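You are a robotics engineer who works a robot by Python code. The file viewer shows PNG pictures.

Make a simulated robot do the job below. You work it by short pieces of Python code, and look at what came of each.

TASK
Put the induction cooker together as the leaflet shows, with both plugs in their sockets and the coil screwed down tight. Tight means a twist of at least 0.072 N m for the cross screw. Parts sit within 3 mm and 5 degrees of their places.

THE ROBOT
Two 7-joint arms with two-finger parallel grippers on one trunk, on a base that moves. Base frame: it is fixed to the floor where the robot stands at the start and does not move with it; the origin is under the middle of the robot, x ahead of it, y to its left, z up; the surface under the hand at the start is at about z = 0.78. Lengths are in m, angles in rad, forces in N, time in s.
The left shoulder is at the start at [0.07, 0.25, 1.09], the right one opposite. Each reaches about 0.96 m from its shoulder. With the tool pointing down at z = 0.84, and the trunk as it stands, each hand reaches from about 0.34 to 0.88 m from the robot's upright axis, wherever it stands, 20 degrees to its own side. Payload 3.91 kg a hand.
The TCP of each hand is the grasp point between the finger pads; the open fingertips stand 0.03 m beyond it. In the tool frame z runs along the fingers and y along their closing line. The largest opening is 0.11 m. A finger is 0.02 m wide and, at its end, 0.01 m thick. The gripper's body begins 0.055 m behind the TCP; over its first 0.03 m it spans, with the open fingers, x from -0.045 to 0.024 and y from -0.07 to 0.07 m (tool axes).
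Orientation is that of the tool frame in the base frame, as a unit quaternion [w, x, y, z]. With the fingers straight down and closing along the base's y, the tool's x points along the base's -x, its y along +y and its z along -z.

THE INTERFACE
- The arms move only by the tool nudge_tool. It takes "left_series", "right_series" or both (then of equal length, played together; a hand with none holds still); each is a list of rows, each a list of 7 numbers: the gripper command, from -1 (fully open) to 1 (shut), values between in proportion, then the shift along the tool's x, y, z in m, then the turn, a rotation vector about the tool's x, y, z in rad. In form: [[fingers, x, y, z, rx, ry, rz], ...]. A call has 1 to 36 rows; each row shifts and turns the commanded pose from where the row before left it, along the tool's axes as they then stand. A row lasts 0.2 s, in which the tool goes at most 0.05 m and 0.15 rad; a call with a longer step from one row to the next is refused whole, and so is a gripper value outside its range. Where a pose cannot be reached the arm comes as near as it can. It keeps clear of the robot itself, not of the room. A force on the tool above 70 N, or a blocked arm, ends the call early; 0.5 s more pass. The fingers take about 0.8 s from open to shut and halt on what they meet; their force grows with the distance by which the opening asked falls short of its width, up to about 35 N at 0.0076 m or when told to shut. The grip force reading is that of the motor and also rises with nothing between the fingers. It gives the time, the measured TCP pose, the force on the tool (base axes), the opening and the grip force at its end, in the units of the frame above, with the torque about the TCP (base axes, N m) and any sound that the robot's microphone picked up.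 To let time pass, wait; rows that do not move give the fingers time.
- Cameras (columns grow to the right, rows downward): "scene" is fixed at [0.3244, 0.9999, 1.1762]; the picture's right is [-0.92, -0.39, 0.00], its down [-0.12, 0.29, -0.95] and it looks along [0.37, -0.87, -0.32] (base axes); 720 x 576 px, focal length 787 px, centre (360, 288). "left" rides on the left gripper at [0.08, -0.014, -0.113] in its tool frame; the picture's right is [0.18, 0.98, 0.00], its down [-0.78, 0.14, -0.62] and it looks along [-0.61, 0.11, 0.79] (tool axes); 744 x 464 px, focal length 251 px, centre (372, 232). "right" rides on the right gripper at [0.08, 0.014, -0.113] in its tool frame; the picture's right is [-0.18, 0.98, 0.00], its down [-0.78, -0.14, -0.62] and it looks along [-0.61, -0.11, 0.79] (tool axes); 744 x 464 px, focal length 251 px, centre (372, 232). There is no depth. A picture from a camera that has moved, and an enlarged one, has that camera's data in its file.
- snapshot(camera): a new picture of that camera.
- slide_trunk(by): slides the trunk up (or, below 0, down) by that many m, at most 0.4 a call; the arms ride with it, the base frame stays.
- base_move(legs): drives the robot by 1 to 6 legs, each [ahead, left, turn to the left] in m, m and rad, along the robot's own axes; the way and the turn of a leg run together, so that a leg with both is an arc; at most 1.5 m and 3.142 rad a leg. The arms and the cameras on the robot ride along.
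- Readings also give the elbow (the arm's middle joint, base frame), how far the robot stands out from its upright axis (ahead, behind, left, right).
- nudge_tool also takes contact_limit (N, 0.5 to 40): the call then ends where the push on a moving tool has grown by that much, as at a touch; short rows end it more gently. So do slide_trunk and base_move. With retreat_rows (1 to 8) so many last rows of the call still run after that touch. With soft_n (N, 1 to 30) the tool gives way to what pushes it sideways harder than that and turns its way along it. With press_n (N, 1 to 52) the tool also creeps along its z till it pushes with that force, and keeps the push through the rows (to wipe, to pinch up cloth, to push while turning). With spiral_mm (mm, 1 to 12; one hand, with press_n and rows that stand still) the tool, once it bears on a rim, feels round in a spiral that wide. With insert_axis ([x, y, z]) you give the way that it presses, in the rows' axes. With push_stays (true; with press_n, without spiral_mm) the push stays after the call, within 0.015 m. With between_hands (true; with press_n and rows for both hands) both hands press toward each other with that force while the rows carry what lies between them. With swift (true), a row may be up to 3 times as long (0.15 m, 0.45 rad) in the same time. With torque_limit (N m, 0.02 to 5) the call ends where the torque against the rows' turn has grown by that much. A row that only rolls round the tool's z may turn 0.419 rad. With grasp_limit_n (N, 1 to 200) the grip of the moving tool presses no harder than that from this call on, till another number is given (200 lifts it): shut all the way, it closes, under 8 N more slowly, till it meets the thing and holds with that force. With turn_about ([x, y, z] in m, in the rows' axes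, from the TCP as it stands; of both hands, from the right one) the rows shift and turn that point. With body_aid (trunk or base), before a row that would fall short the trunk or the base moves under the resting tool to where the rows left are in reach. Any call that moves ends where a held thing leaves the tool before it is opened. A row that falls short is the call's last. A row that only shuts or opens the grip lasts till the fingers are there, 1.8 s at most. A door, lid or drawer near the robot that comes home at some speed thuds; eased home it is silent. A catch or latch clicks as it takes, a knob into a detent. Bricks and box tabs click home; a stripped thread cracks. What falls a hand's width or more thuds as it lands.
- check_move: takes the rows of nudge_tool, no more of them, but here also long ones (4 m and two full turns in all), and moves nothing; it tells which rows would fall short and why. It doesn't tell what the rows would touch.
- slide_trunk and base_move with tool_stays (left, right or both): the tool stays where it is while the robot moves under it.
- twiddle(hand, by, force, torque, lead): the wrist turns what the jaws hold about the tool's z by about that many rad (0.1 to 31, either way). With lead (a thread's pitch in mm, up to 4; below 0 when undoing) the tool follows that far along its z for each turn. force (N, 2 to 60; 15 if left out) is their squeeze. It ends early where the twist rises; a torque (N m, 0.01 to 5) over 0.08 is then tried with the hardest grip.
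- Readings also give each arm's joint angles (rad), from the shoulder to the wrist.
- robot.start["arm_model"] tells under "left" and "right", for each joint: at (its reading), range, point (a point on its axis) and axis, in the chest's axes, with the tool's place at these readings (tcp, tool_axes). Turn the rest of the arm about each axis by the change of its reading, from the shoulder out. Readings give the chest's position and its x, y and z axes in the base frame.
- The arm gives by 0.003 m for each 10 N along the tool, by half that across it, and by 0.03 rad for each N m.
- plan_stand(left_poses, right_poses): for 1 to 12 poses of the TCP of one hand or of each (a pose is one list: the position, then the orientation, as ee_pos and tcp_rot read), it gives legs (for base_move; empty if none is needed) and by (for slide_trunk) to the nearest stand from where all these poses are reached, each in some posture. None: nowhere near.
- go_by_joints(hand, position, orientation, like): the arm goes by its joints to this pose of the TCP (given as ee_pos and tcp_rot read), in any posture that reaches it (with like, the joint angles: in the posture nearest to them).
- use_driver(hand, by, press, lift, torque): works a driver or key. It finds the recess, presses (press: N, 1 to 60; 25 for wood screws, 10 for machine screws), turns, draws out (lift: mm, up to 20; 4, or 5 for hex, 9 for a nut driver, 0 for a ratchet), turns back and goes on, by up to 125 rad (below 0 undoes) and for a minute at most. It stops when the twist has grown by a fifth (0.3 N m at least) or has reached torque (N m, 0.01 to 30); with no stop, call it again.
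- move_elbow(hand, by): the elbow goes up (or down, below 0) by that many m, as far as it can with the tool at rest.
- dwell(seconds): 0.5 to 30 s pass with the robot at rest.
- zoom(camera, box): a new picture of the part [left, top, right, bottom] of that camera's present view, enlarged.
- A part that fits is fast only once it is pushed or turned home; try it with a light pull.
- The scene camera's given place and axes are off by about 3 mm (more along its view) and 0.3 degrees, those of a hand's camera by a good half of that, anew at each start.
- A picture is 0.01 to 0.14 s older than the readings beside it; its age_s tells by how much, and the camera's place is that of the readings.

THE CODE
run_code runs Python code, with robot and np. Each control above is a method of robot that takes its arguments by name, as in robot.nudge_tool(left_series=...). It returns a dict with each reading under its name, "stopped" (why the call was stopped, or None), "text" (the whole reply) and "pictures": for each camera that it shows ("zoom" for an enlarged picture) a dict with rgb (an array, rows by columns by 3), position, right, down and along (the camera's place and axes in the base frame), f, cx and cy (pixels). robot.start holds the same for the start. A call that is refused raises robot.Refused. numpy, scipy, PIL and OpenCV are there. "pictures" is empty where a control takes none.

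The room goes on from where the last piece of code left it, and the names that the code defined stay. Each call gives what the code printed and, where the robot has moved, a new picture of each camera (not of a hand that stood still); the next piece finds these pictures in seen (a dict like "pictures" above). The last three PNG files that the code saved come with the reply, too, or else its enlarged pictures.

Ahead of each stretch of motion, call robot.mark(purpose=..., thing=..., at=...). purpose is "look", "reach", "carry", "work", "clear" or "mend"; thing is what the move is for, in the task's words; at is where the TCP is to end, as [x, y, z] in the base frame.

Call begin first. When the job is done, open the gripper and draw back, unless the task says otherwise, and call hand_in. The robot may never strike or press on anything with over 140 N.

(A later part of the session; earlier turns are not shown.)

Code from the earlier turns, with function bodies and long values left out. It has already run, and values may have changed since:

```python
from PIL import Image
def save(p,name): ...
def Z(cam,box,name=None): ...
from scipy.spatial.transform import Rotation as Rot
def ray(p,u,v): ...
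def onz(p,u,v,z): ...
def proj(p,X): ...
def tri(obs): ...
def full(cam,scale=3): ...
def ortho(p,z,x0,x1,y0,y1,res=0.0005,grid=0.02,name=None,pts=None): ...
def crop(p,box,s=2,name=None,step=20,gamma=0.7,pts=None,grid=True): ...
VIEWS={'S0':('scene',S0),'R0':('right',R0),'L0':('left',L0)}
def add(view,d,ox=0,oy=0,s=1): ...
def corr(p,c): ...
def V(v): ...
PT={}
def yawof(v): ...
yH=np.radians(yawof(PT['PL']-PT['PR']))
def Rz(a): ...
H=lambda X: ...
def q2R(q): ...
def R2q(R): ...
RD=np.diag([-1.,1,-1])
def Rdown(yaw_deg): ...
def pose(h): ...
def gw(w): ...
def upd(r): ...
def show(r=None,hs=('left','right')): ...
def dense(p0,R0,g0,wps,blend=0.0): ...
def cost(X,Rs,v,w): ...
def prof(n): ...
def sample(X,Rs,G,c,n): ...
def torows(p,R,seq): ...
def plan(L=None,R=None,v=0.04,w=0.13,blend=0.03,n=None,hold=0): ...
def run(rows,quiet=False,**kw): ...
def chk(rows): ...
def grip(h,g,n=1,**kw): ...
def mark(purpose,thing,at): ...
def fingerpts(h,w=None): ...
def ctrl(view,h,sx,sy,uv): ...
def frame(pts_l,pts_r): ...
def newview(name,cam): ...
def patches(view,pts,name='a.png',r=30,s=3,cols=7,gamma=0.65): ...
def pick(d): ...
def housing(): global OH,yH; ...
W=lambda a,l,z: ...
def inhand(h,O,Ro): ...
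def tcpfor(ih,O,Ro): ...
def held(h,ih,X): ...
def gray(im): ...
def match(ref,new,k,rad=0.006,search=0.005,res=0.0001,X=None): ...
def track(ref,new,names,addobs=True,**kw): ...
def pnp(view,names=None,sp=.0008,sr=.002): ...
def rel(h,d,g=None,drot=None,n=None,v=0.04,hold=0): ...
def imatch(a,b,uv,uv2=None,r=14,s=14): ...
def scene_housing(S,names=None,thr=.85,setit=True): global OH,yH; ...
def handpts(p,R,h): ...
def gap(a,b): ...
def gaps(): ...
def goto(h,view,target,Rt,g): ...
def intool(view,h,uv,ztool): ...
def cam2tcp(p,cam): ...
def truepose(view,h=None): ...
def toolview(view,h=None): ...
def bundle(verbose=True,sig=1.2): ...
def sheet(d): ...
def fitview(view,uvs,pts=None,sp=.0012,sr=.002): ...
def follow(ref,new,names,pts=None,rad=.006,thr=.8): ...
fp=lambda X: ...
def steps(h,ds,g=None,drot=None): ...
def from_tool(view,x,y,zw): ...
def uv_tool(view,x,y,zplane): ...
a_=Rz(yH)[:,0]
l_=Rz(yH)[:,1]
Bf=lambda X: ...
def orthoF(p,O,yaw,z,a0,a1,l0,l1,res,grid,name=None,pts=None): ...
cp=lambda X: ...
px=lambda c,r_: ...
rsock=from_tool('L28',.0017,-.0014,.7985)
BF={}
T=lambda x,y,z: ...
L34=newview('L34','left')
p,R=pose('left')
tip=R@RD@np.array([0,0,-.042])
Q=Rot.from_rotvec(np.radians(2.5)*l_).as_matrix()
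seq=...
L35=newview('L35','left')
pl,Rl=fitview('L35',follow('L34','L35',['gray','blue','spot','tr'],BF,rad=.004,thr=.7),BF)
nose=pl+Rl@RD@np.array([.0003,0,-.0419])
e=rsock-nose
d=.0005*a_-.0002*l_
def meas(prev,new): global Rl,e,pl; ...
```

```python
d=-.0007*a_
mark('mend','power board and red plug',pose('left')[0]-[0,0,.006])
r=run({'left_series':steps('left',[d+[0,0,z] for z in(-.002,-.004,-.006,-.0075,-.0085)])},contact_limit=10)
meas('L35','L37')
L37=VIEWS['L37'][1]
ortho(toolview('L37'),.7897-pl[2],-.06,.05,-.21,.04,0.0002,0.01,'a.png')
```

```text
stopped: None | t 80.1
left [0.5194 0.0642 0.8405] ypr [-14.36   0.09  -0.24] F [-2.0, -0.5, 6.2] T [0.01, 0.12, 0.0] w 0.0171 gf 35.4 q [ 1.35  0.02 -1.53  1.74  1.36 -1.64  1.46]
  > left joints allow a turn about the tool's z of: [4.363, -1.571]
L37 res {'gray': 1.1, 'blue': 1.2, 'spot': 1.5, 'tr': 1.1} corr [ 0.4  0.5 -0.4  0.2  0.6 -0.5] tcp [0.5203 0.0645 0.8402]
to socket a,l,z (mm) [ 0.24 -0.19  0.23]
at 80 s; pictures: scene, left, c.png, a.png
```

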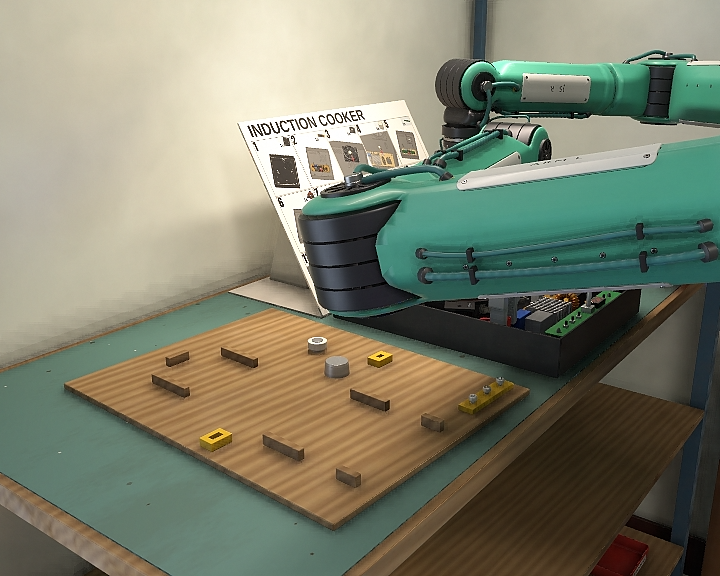

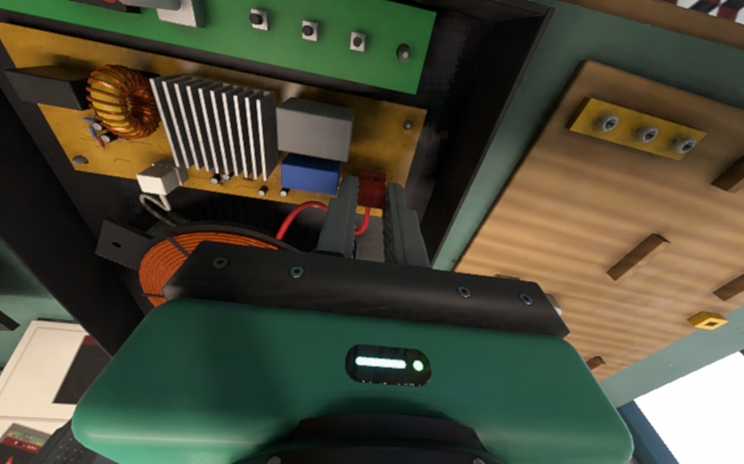

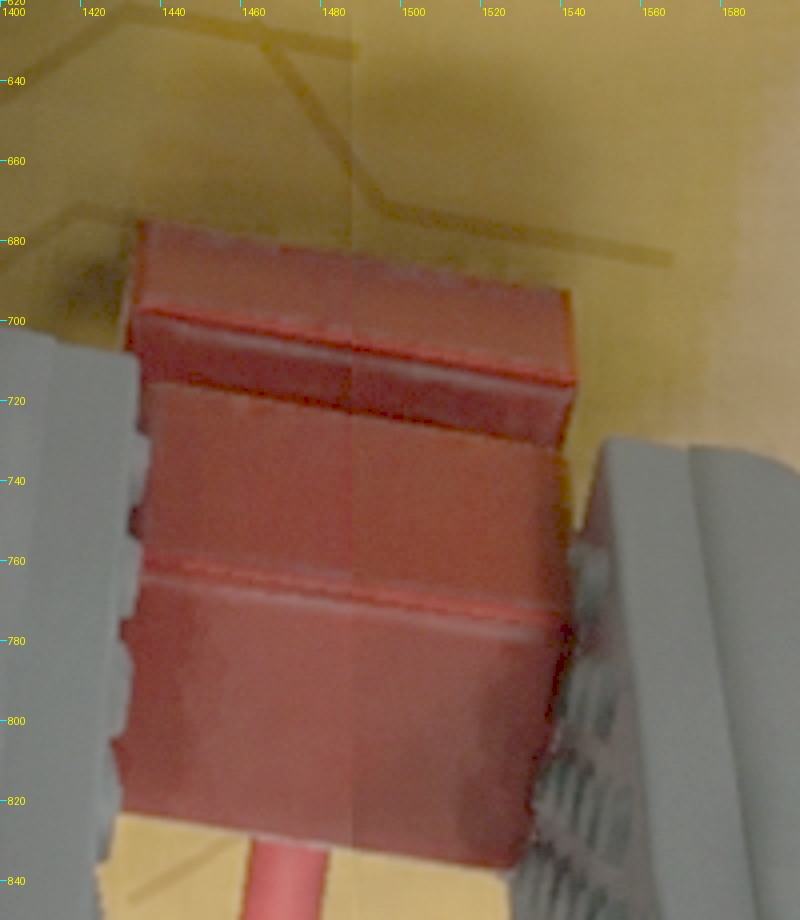

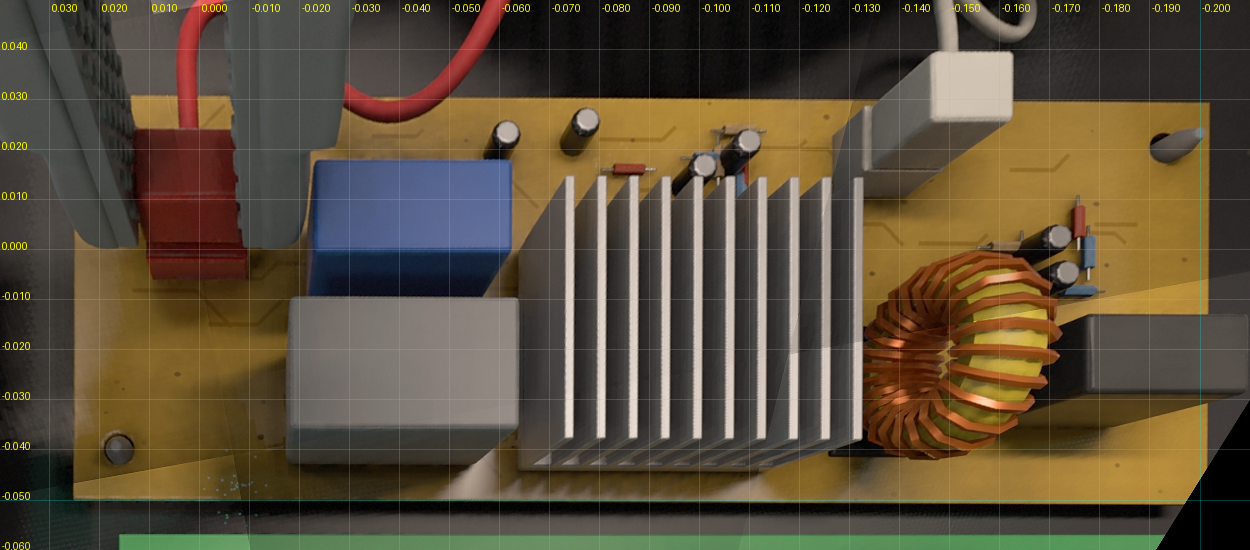

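```python
mark('clear','red plug',[.56,.44,1.10])
r=run({'left_series':steps('left',[[0,0,.0018]-.0004*a_,[0,0,.0018]-.0004*a_+.0008*l_],g=[1,gw(.0225)])},quiet=True)
r=run({'left_series':steps('left',[[0,0,0],[0,0,.006],[0,0,.02]],g=gw(.0225))},quiet=True)
p,R=pose('left');pr0,Rr0=pose('right')
gS=PT['sc1'].copy()+[-.0006,0,0];gS[2]=PT['sc1'][2]-.0038+.03;RS=Rdown(-17.5)
rows=plan(L=[(p+[0,0,.06],R,gw(.0225)),(np.array([.56,.44,1.10]),Rdown(-17.5),gw(.03))],R=[(pr0+[-.03,.05,0],Rdown(5),gw(.025)),(gS+[0,-.02,.07],RS,gw(.018)),(gS+[0,0,.018],RS,gw(.018))],v=.04,blend=.025)
print(gaps());chk(rows)
```

```text
[0.053 0.027 0.019 0.019 0.025 0.032 0.034 0.04  0.049 0.059 0.072 0.099 0.13  0.147]
check: 14 rows; every row is in reach
at 82 s; pictures: scene, left
```

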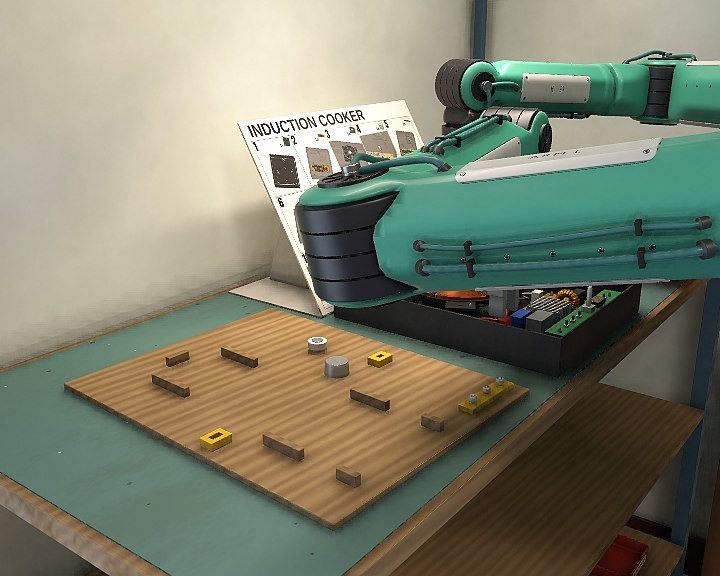

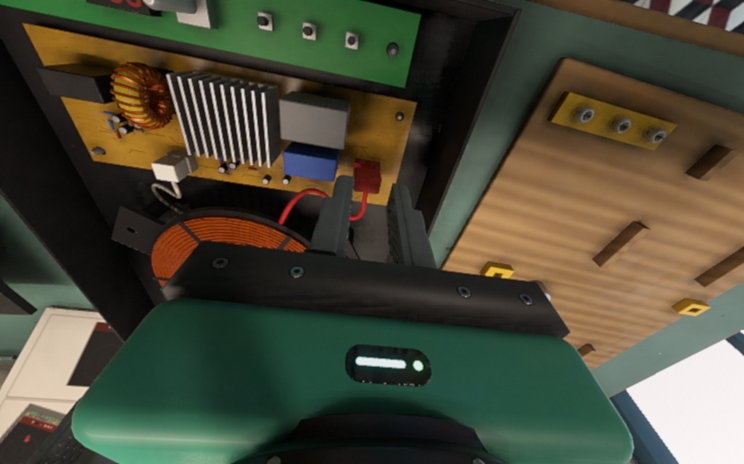

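```python
rows=plan(L=[(p+[0,0,.03],R,gw(.0225)),(np.array([.56,.46,1.10]),Rdown(-17.5),gw(.03))],R=[(pr0+[-.03,.05,0],Rdown(5),gw(.025)),(gS+[0,-.02,.07],RS,gw(.018)),(gS+[0,0,.018],RS,gw(.018))],v=.04,blend=.02)
print(gaps())
mark('reach','first cross screw',gS)
r=run(rows)
R38=newview('R38','right');S38=newview('S38','scene');pr,Rr=truepose('R38');print(pr)
ortho(toolview('R38'),PT['sc1'][2]-pr[2],-.02,.02,-.02,.07,0.00008,0.005,'a.png')
crop(S38,[1830,1380,2130,1680],3,'b.png',20,0.7)
crop(S38,[1500,950,2400,1400],1.5,'c.png',50,0.55)
```

```text
[0.054 0.041 0.034 0.033 0.038 0.048 0.056 0.061 0.069 0.079 0.09  0.116 0.146 0.163]
stopped: None | t 86.3
left [0.5586 0.459  1.0998] ypr [-17.49  -0.34   0.05] F [0.2, -0.3, 0.1] T [-0.03, 0.03, 0.03] w 0.0299 gf 0.1 q [ 1.9   0.97 -1.4   2.02  1.94 -1.87  0.82]
right [0.4879 0.2048 0.8465] ypr [-17.49  -0.03  -0.23] F [-0.1, -1.0, -0.4] T [0.01, 0.03, 0.02] w 0.0178 gf 0.0 q [ 1.39  0.33 -1.55  2.1  -1.74  1.63 -1.07]
  > left joints allow a turn about the tool's z of: [3.84, -2.269]
  > right joints allow a turn about the tool's z of: [4.189, -1.92]
[0.4896 0.2059 0.845 ]
at 86 s; pictures: scene, right, left, a.png, b.png, c.png
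```

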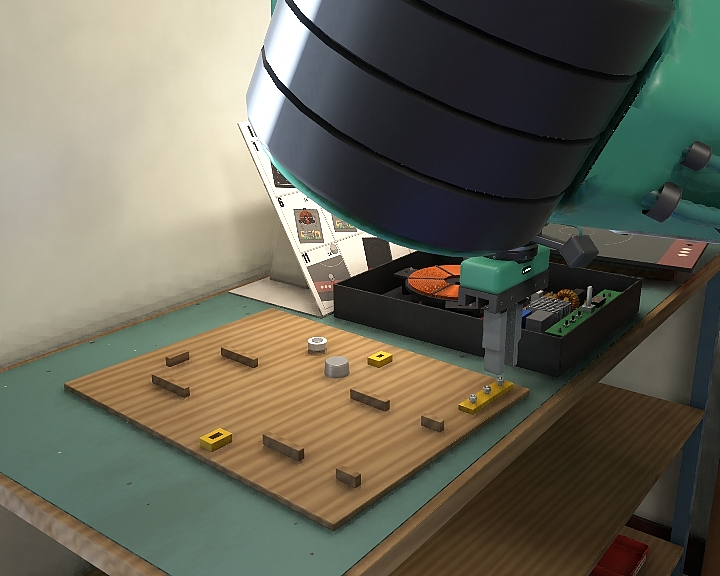

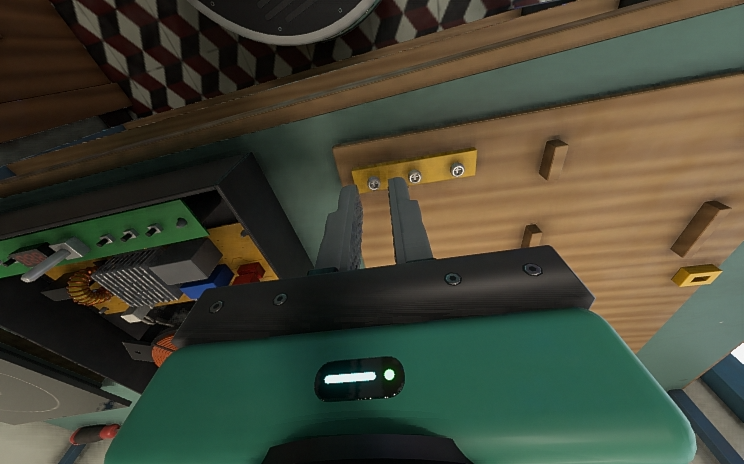

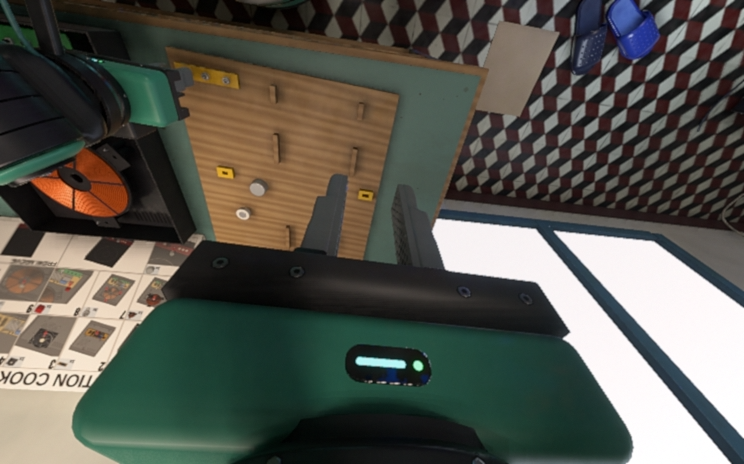

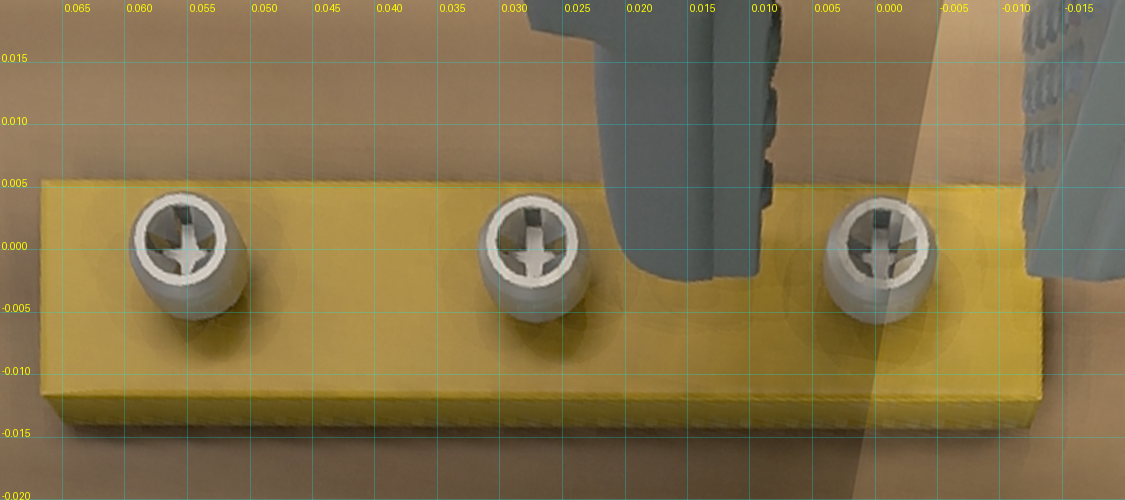

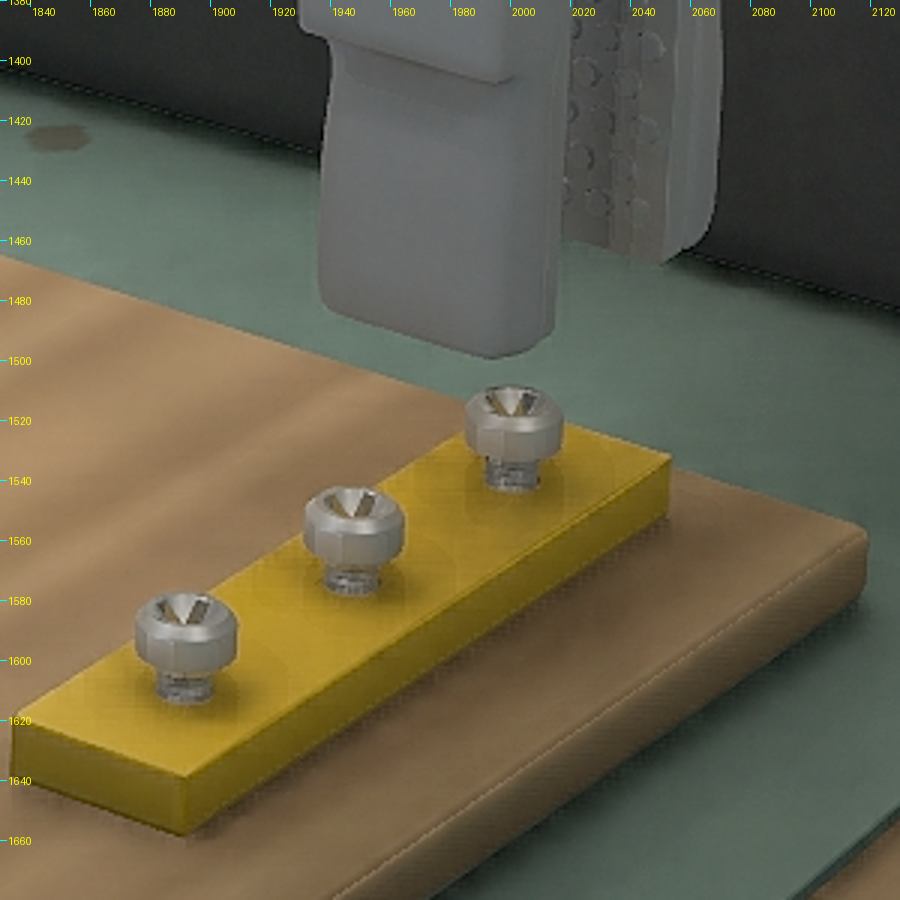

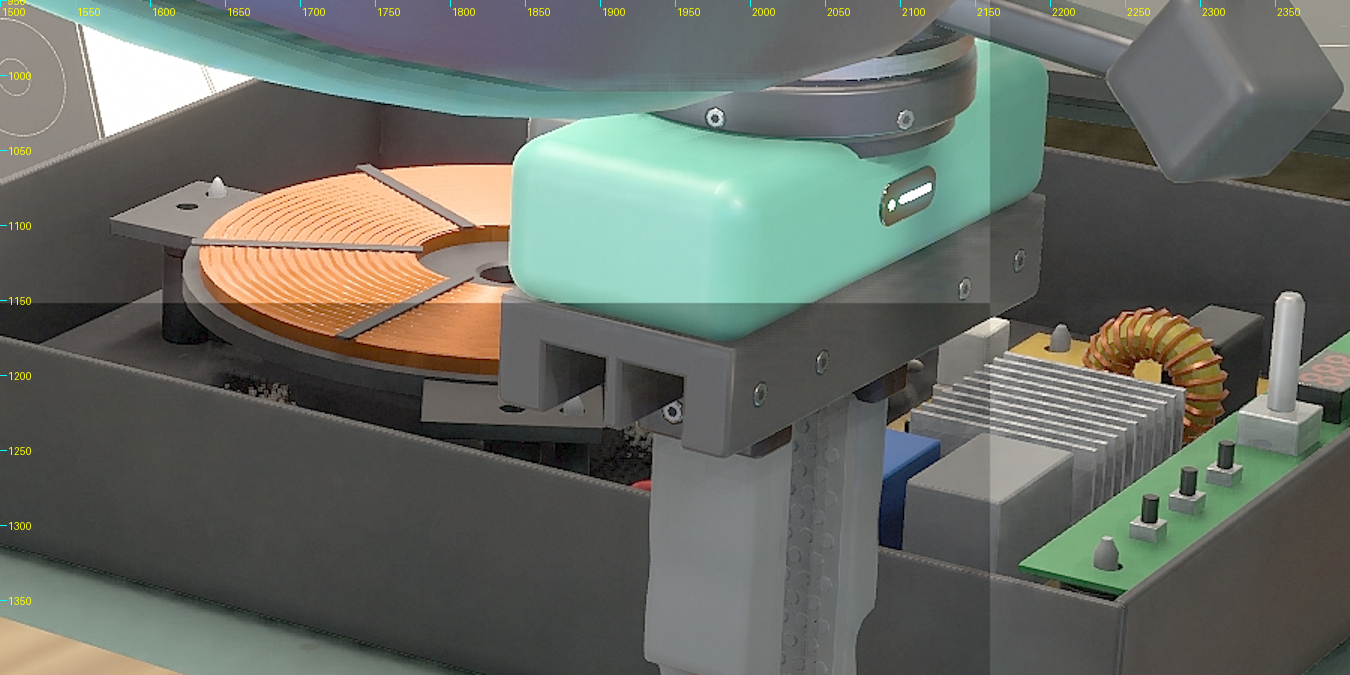

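```python
d=Rr@RD@np.array([.0003,-.0006,0])
r=run({'right_series':steps('right',[d+[0,0,-.008],d+[0,0,-.015],d+[0,0,-.018]],g=gw(.016))},quiet=True)
R39=newview('R39','right');S39=newview('S39','scene');pr,Rr=truepose('R39');print(pr,pose('right')[0])
ortho(toolview('R39'),-.0262,-.02,.02,-.02,.07,0.00008,0.005,'a.png')
crop(S39,[1880,1430,2100,1620],4,'b.png',20,0.7)
```

```text
[0.4876 0.204  0.8279] [0.4875 0.2033 0.827 ]
at 87 s; pictures: scene, right, a.png, b.png
```

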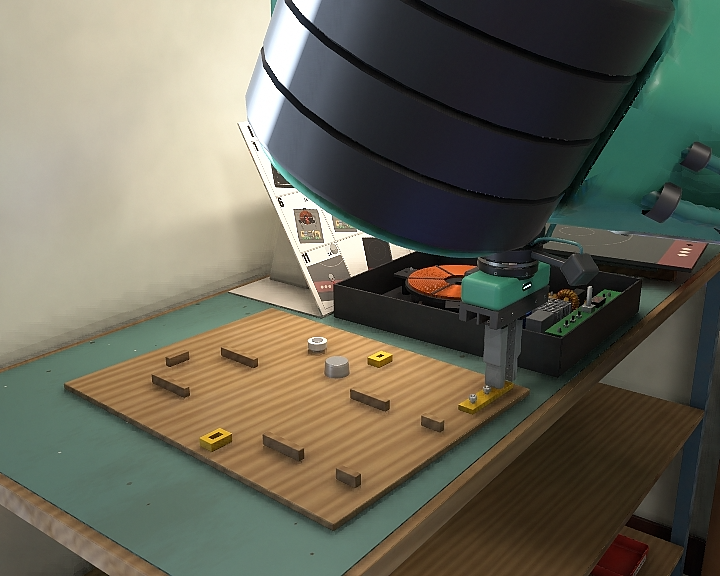

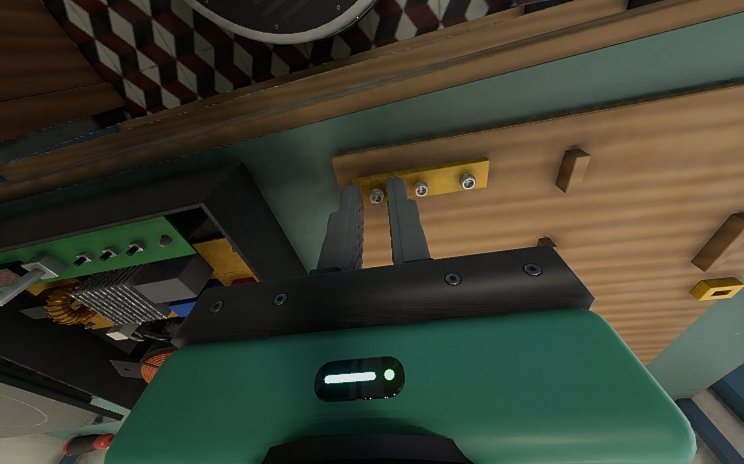

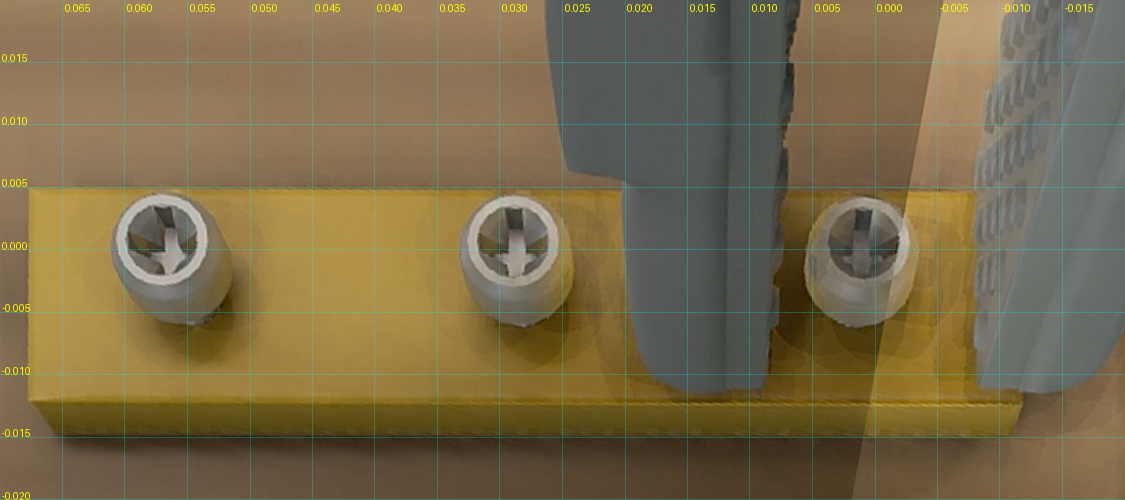

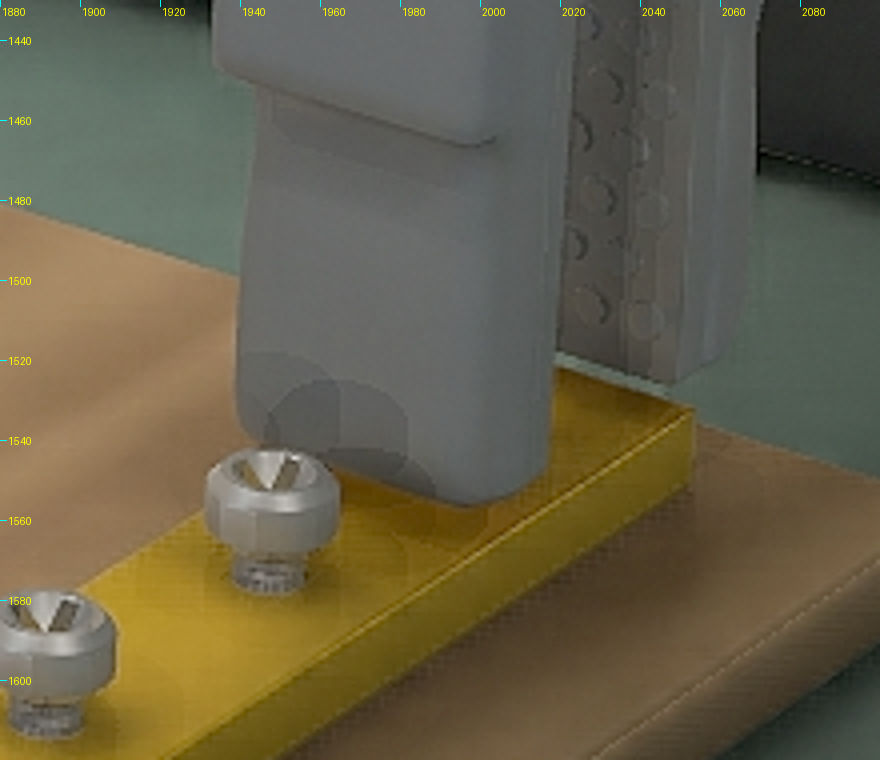

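```python
d=Rr@RD@np.array([0,.0004,0])
r=run({'right_series':steps('right',[d,d,d],g=[gw(.011),1,1])})
p,R=pose('right')
holeR=W(-.0023,-.082,.8193);hv=holeR+[0,0,.0405+.007];RH=Rdown(np.degrees(yH))
rows=plan(R=[(p+[0,0,.02],R,1),(p+[0.005,-.005,.07],R,1),(hv+[0,0,.03],RH,1),(hv,RH,1)],v=.036,blend=.012)
print(np.round([H(s[0]) for s in plan.seqs['right']],3))
mark('carry','first cross screw',hv-[0,0,.011])
r=run(rows)
R40=newview('R40','right');S40=newview('S40','scene');pr,Rr=truepose('R40');print(pr,hv-pr)
I=ortho(toolview('R40'),.8193-pr[2],-.035,.035,-.035,.035,0.0001,0.005);J=ortho(toolview('R40'),-.0262,-.035,.035,-.035,.035,0.0001,0.005)
def side(*Is,name='a.png'):
    K=Image.new('RGB',(sum(i.width for i in Is),max(i.height for i in Is)));x=0
    for i in Is:K.paste(i,(x,0));x+=i.width
    K.save(name)
side(I,J)
crop(S40,[1980,990,2160,1150],5,'b.png',20,0.55)
```

```text
stopped: None | t 88.7
right [0.4891 0.2045 0.8273] ypr [-17.25  -0.11   0.02] F [0.8, 0.6, 0.0] T [0.02, -0.01, 0.02] w 0.008 gf 35.2 q [ 1.36  0.34 -1.58  2.1  -1.78  1.6  -1.08]
  > right joints allow a turn about the tool's z of: [4.189, -1.92]
[[-0.134  0.217  0.847]
 [-0.13   0.215  0.882]
 [-0.119  0.192  0.897]
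 [-0.105  0.16   0.897]
 [-0.091  0.127  0.897]
 [-0.077  0.095  0.897]
 [-0.063  0.062  0.897]
 [-0.05   0.03   0.897]
 [-0.036 -0.003  0.897]
 [-0.022 -0.035  0.897]
 [-0.008 -0.068  0.897]
 [-0.002 -0.082  0.881]
 [-0.002 -0.082  0.867]]
stopped: None | t 92.4
right [ 0.5395 -0.1227  0.8665] ypr [-14.59   0.08  -0.24] F [0.1, -0.8, -0.4] T [-0.01, 0.01, 0.05] w 0.008 gf 35.0 q [ 1.35  1.21 -1.43  2.2  -1.68  1.56 -1.9 ]
  > right joints allow a turn about the tool's z of: [4.887, -1.047]
[ 0.5402 -0.1211  0.8653] [0.0015 0.0025 0.0015]
at 92 s; pictures: scene, right, a.png, b.png
```

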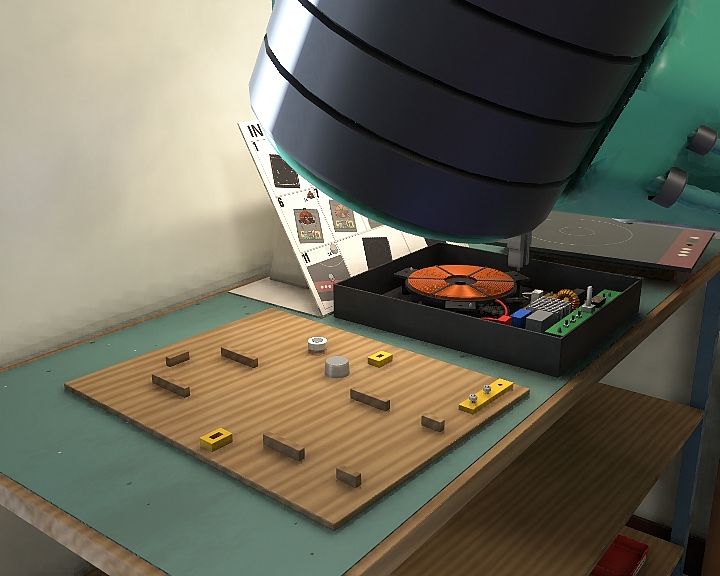

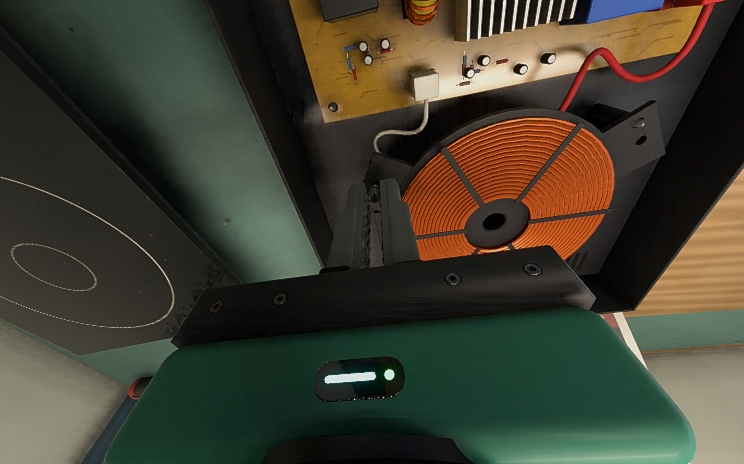

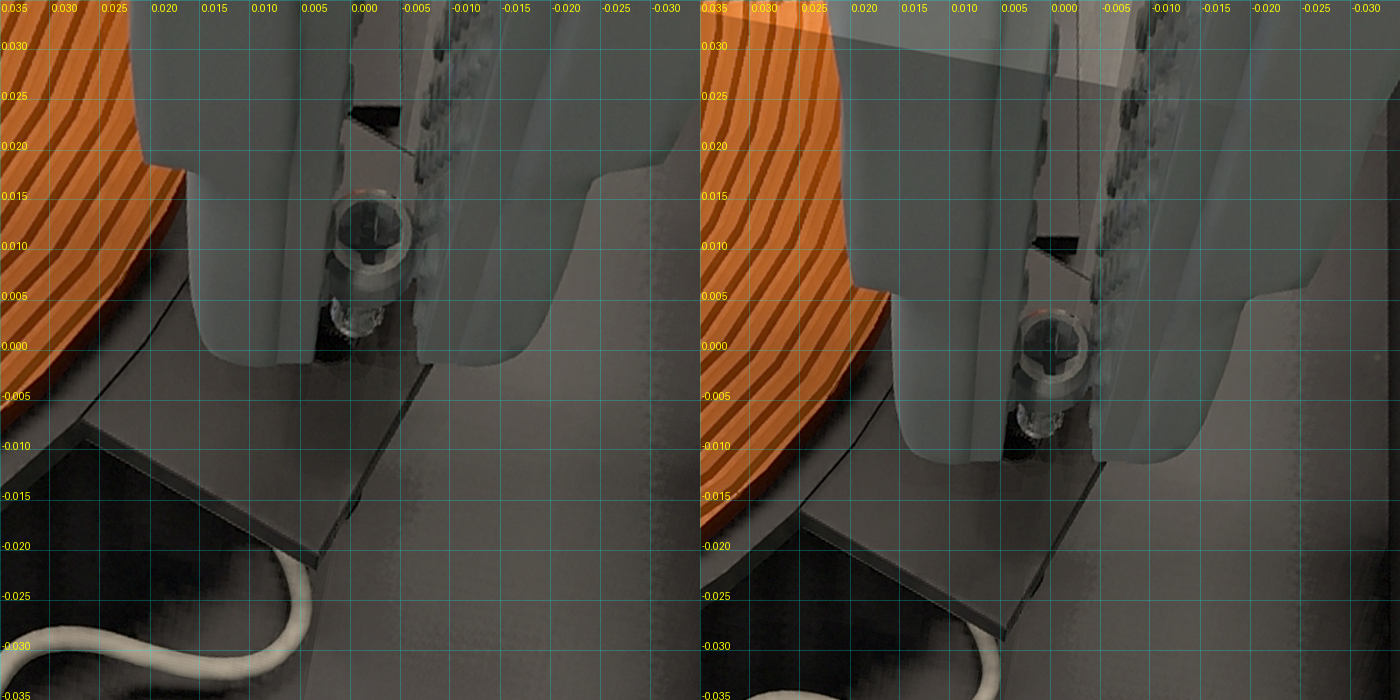

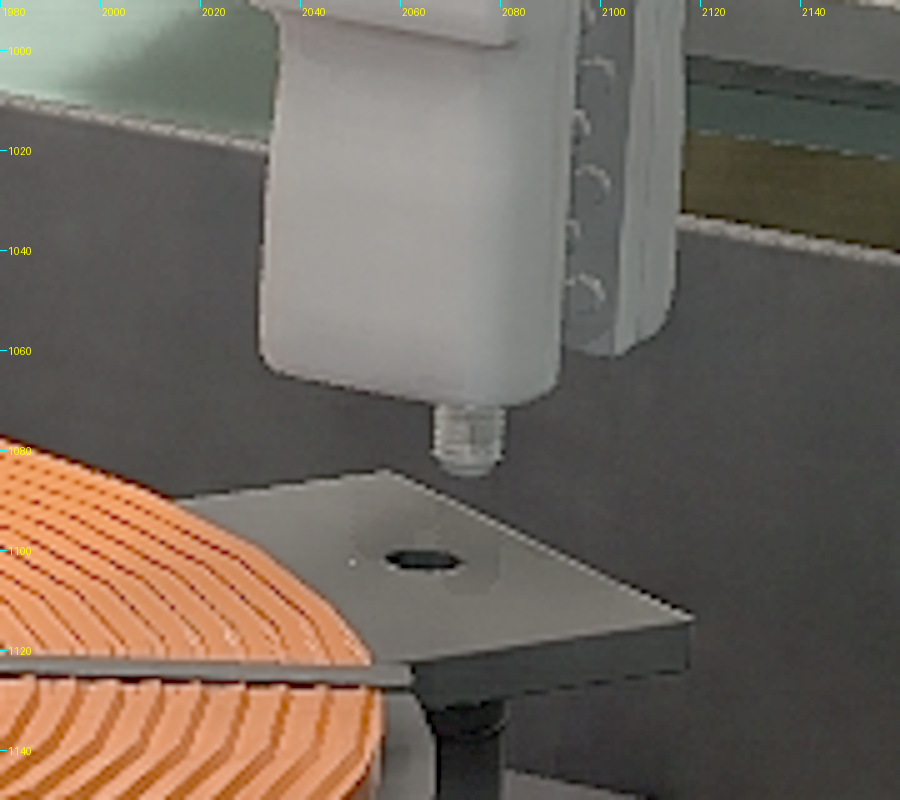

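```python
d=.0012*a_+.0015*l_
r=run({'right_series':steps('right',[d+[0,0,-.002],d+[0,0,-.0045]])},quiet=True)
R41=newview('R41','right');S41=newview('S41','scene');pr,Rr=truepose('R41');print(pr,pose('right')[0])
ortho(toolview('R41'),.8193-pr[2],-.03,.02,-.02,.035,0.00007,0.005,'a.png')
crop(S41,[1980,990,2160,1150],5,'b.png',20,0.55)
```

```text
[ 0.5421 -0.1192  0.8631] [ 0.5403 -0.1194  0.8642]
at 93 s; pictures: scene, right, a.png, b.png
```

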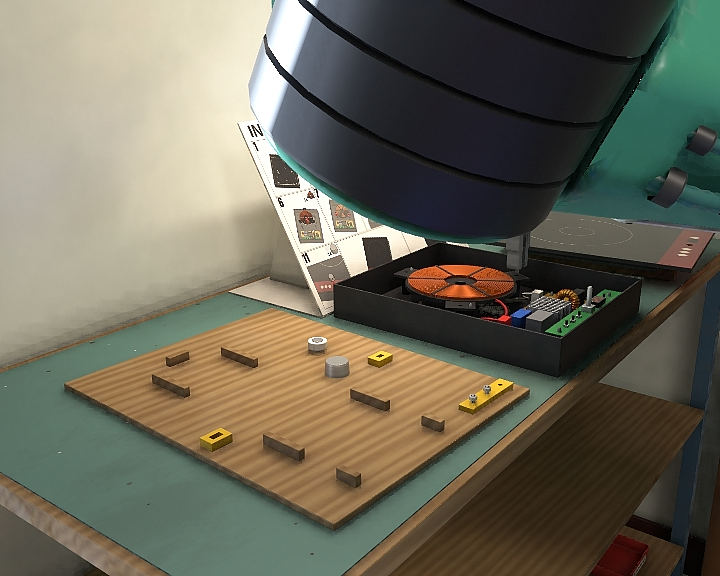

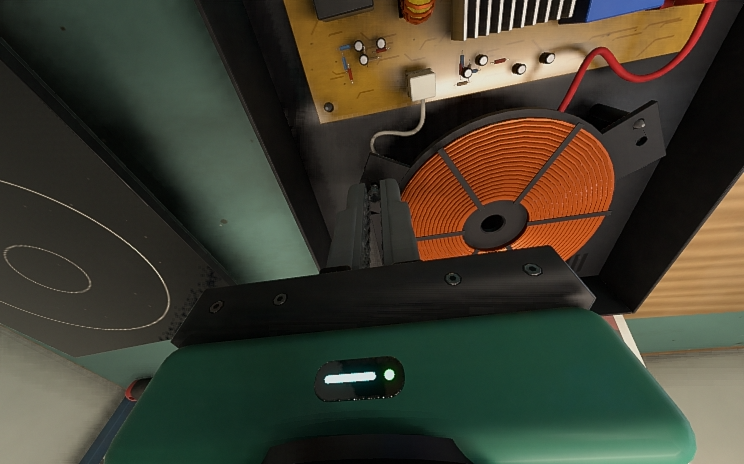

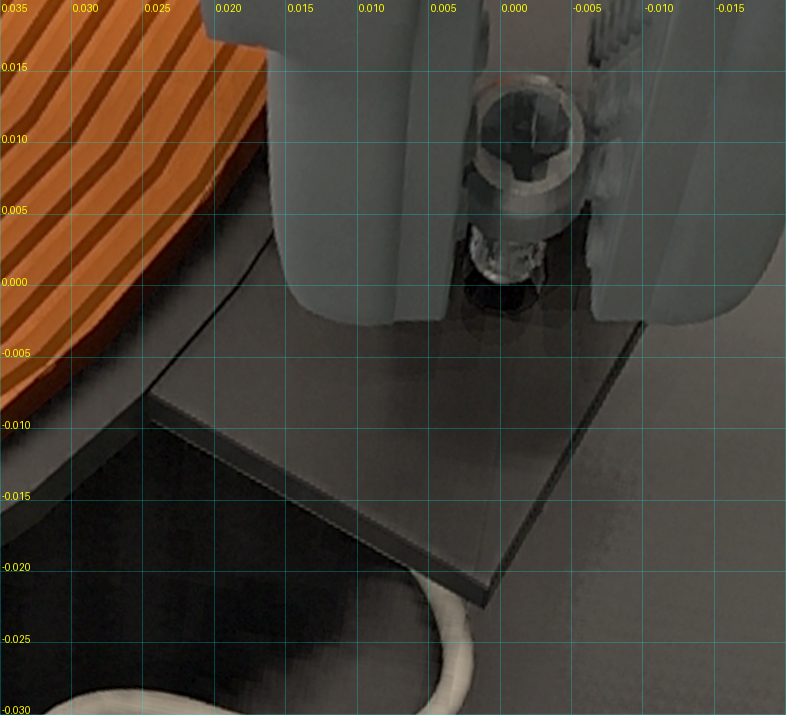

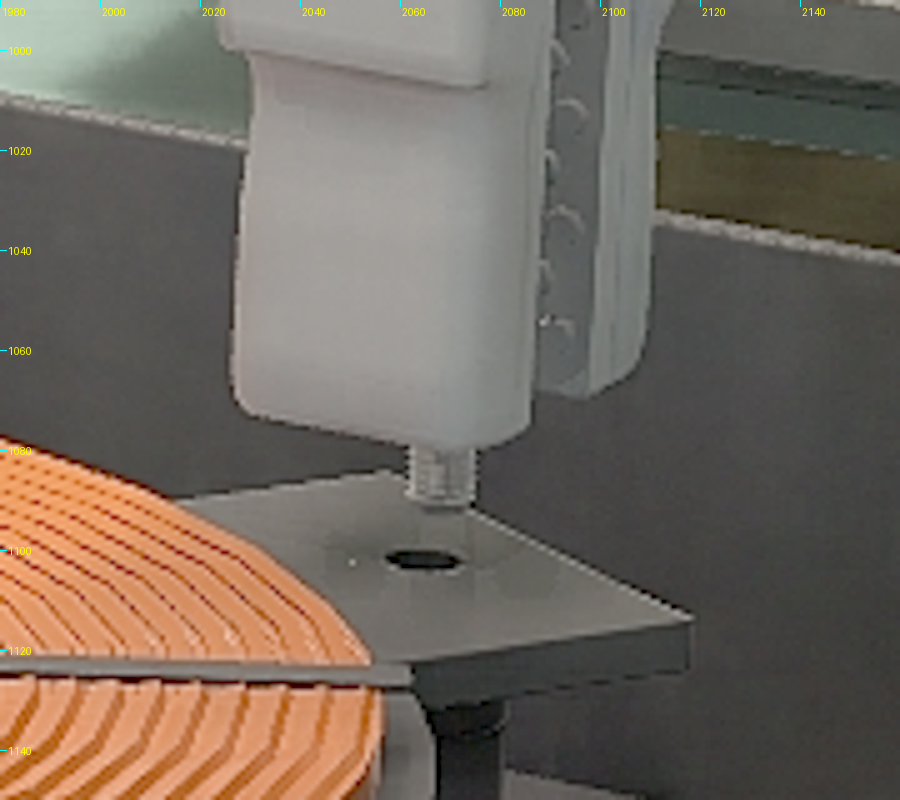

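```python
d=.0007*a_
r=run({'right_series':steps('right',[d+[0,0,z] for z in(-.0015,-.0035,-.0055,-.0075,-.0095,-.0115,-.013)])},contact_limit=4)
R42=newview('R42','right');S42=newview('S42','scene');pr,Rr=truepose('R42');print(pr,pose('right')[0])
ortho(toolview('R42'),.8193-pr[2],-.03,.02,-.02,.035,0.00007,0.005,'a.png')
crop(S42,[1980,990,2160,1150],5,'b.png',20,0.55)
```

```text
stopped: stopped in row 6 (right hand): the force on the tool changed by as much as was asked; the commanded pose now lies on the row's line, as far along as the tool got | t 94.8
right [ 0.5407 -0.1181  0.8534] ypr [-14.59   0.08  -0.24] F [0.9, -0.6, 0.9] T [-0.03, 0.0, -0.04] w 0.008 gf 34.5 q [ 1.33  1.19 -1.44  2.19 -1.7   1.55 -1.89]
  > right joints allow a turn about the tool's z of: [4.887, -1.047]
  > stopped in row 6 (right hand): the force on the tool changed by as much as was asked; the commanded pose now lies on the row's line, as far along as the tool got
[ 0.5423 -0.116   0.8549] [ 0.5407 -0.1181  0.8534]
at 95 s; pictures: scene, right, a.png, b.png
```

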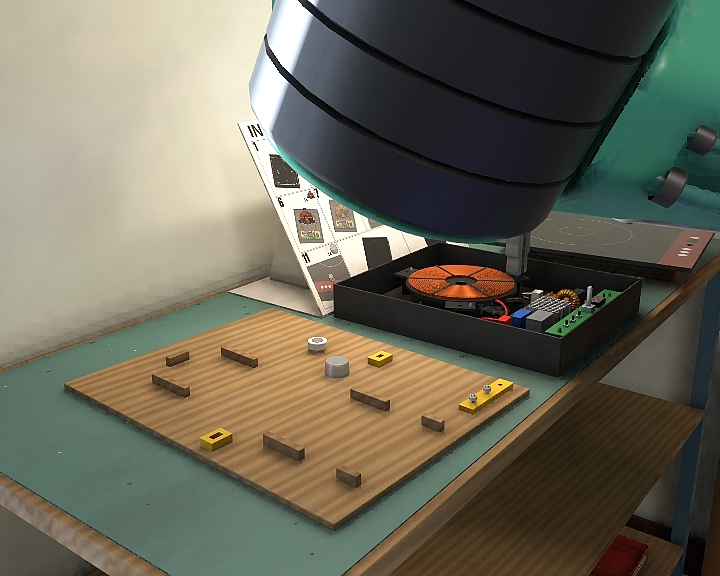

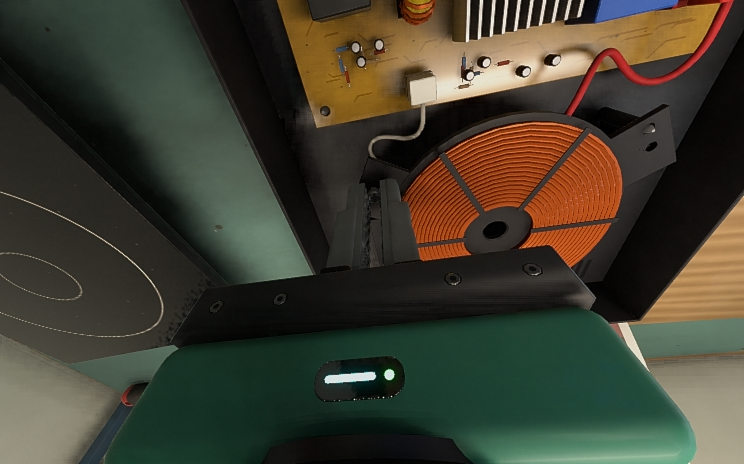

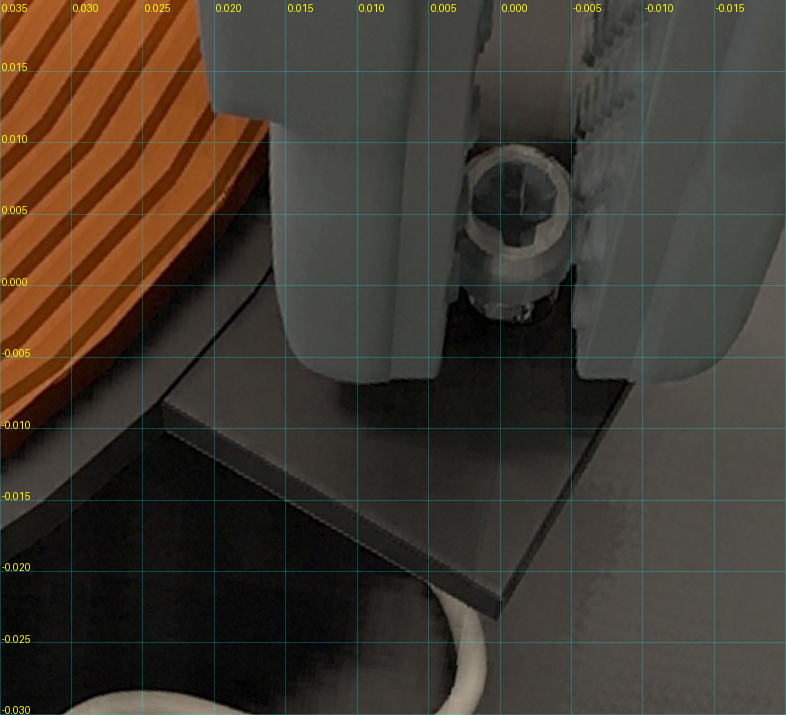

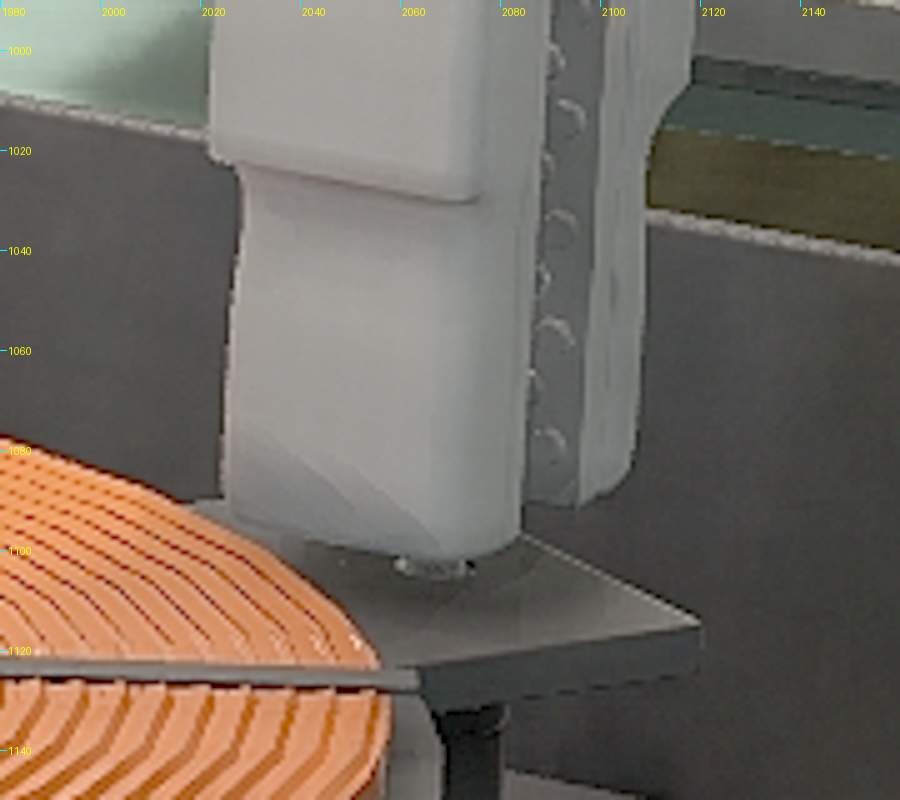

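```python
mark('work','first cross screw',pose('right')[0])
r=run({'right_series':[[1,0,0,0,0,0,.2]]+[[1,0,0,0,0,0,.41]]*10+[[1,0,0,0,0,0,.2]]},press_n=3,torque_limit=.09)
R43=newview('R43','right');S43=newview('S43','scene');pr,Rr=truepose('R43');print(pr,pose('right')[0])
ortho(toolview('R43'),.8193-pr[2],-.03,.02,-.03,.03,0.00007,0.005,'a.png')
crop(S43,[1980,990,2160,1150],5,'b.png',20,0.55)
```

```text
stopped: None | t 97.9
right [ 0.5423 -0.1176  0.8551] ypr [87.32 -0.16  0.17] F [0.5, 1.2, 1.8] T [0.02, 0.01, 0.03] w 0.008 gf 35.7 q [ 1.11  1.17 -1.18  2.18 -1.74  1.64  2.59]
  > right joints allow a turn about the tool's z of: [0.349, -5.585]
[ 0.543  -0.1174  0.8547] [ 0.5423 -0.1176  0.8551]
at 98 s; pictures: scene, right, a.png, b.png
```

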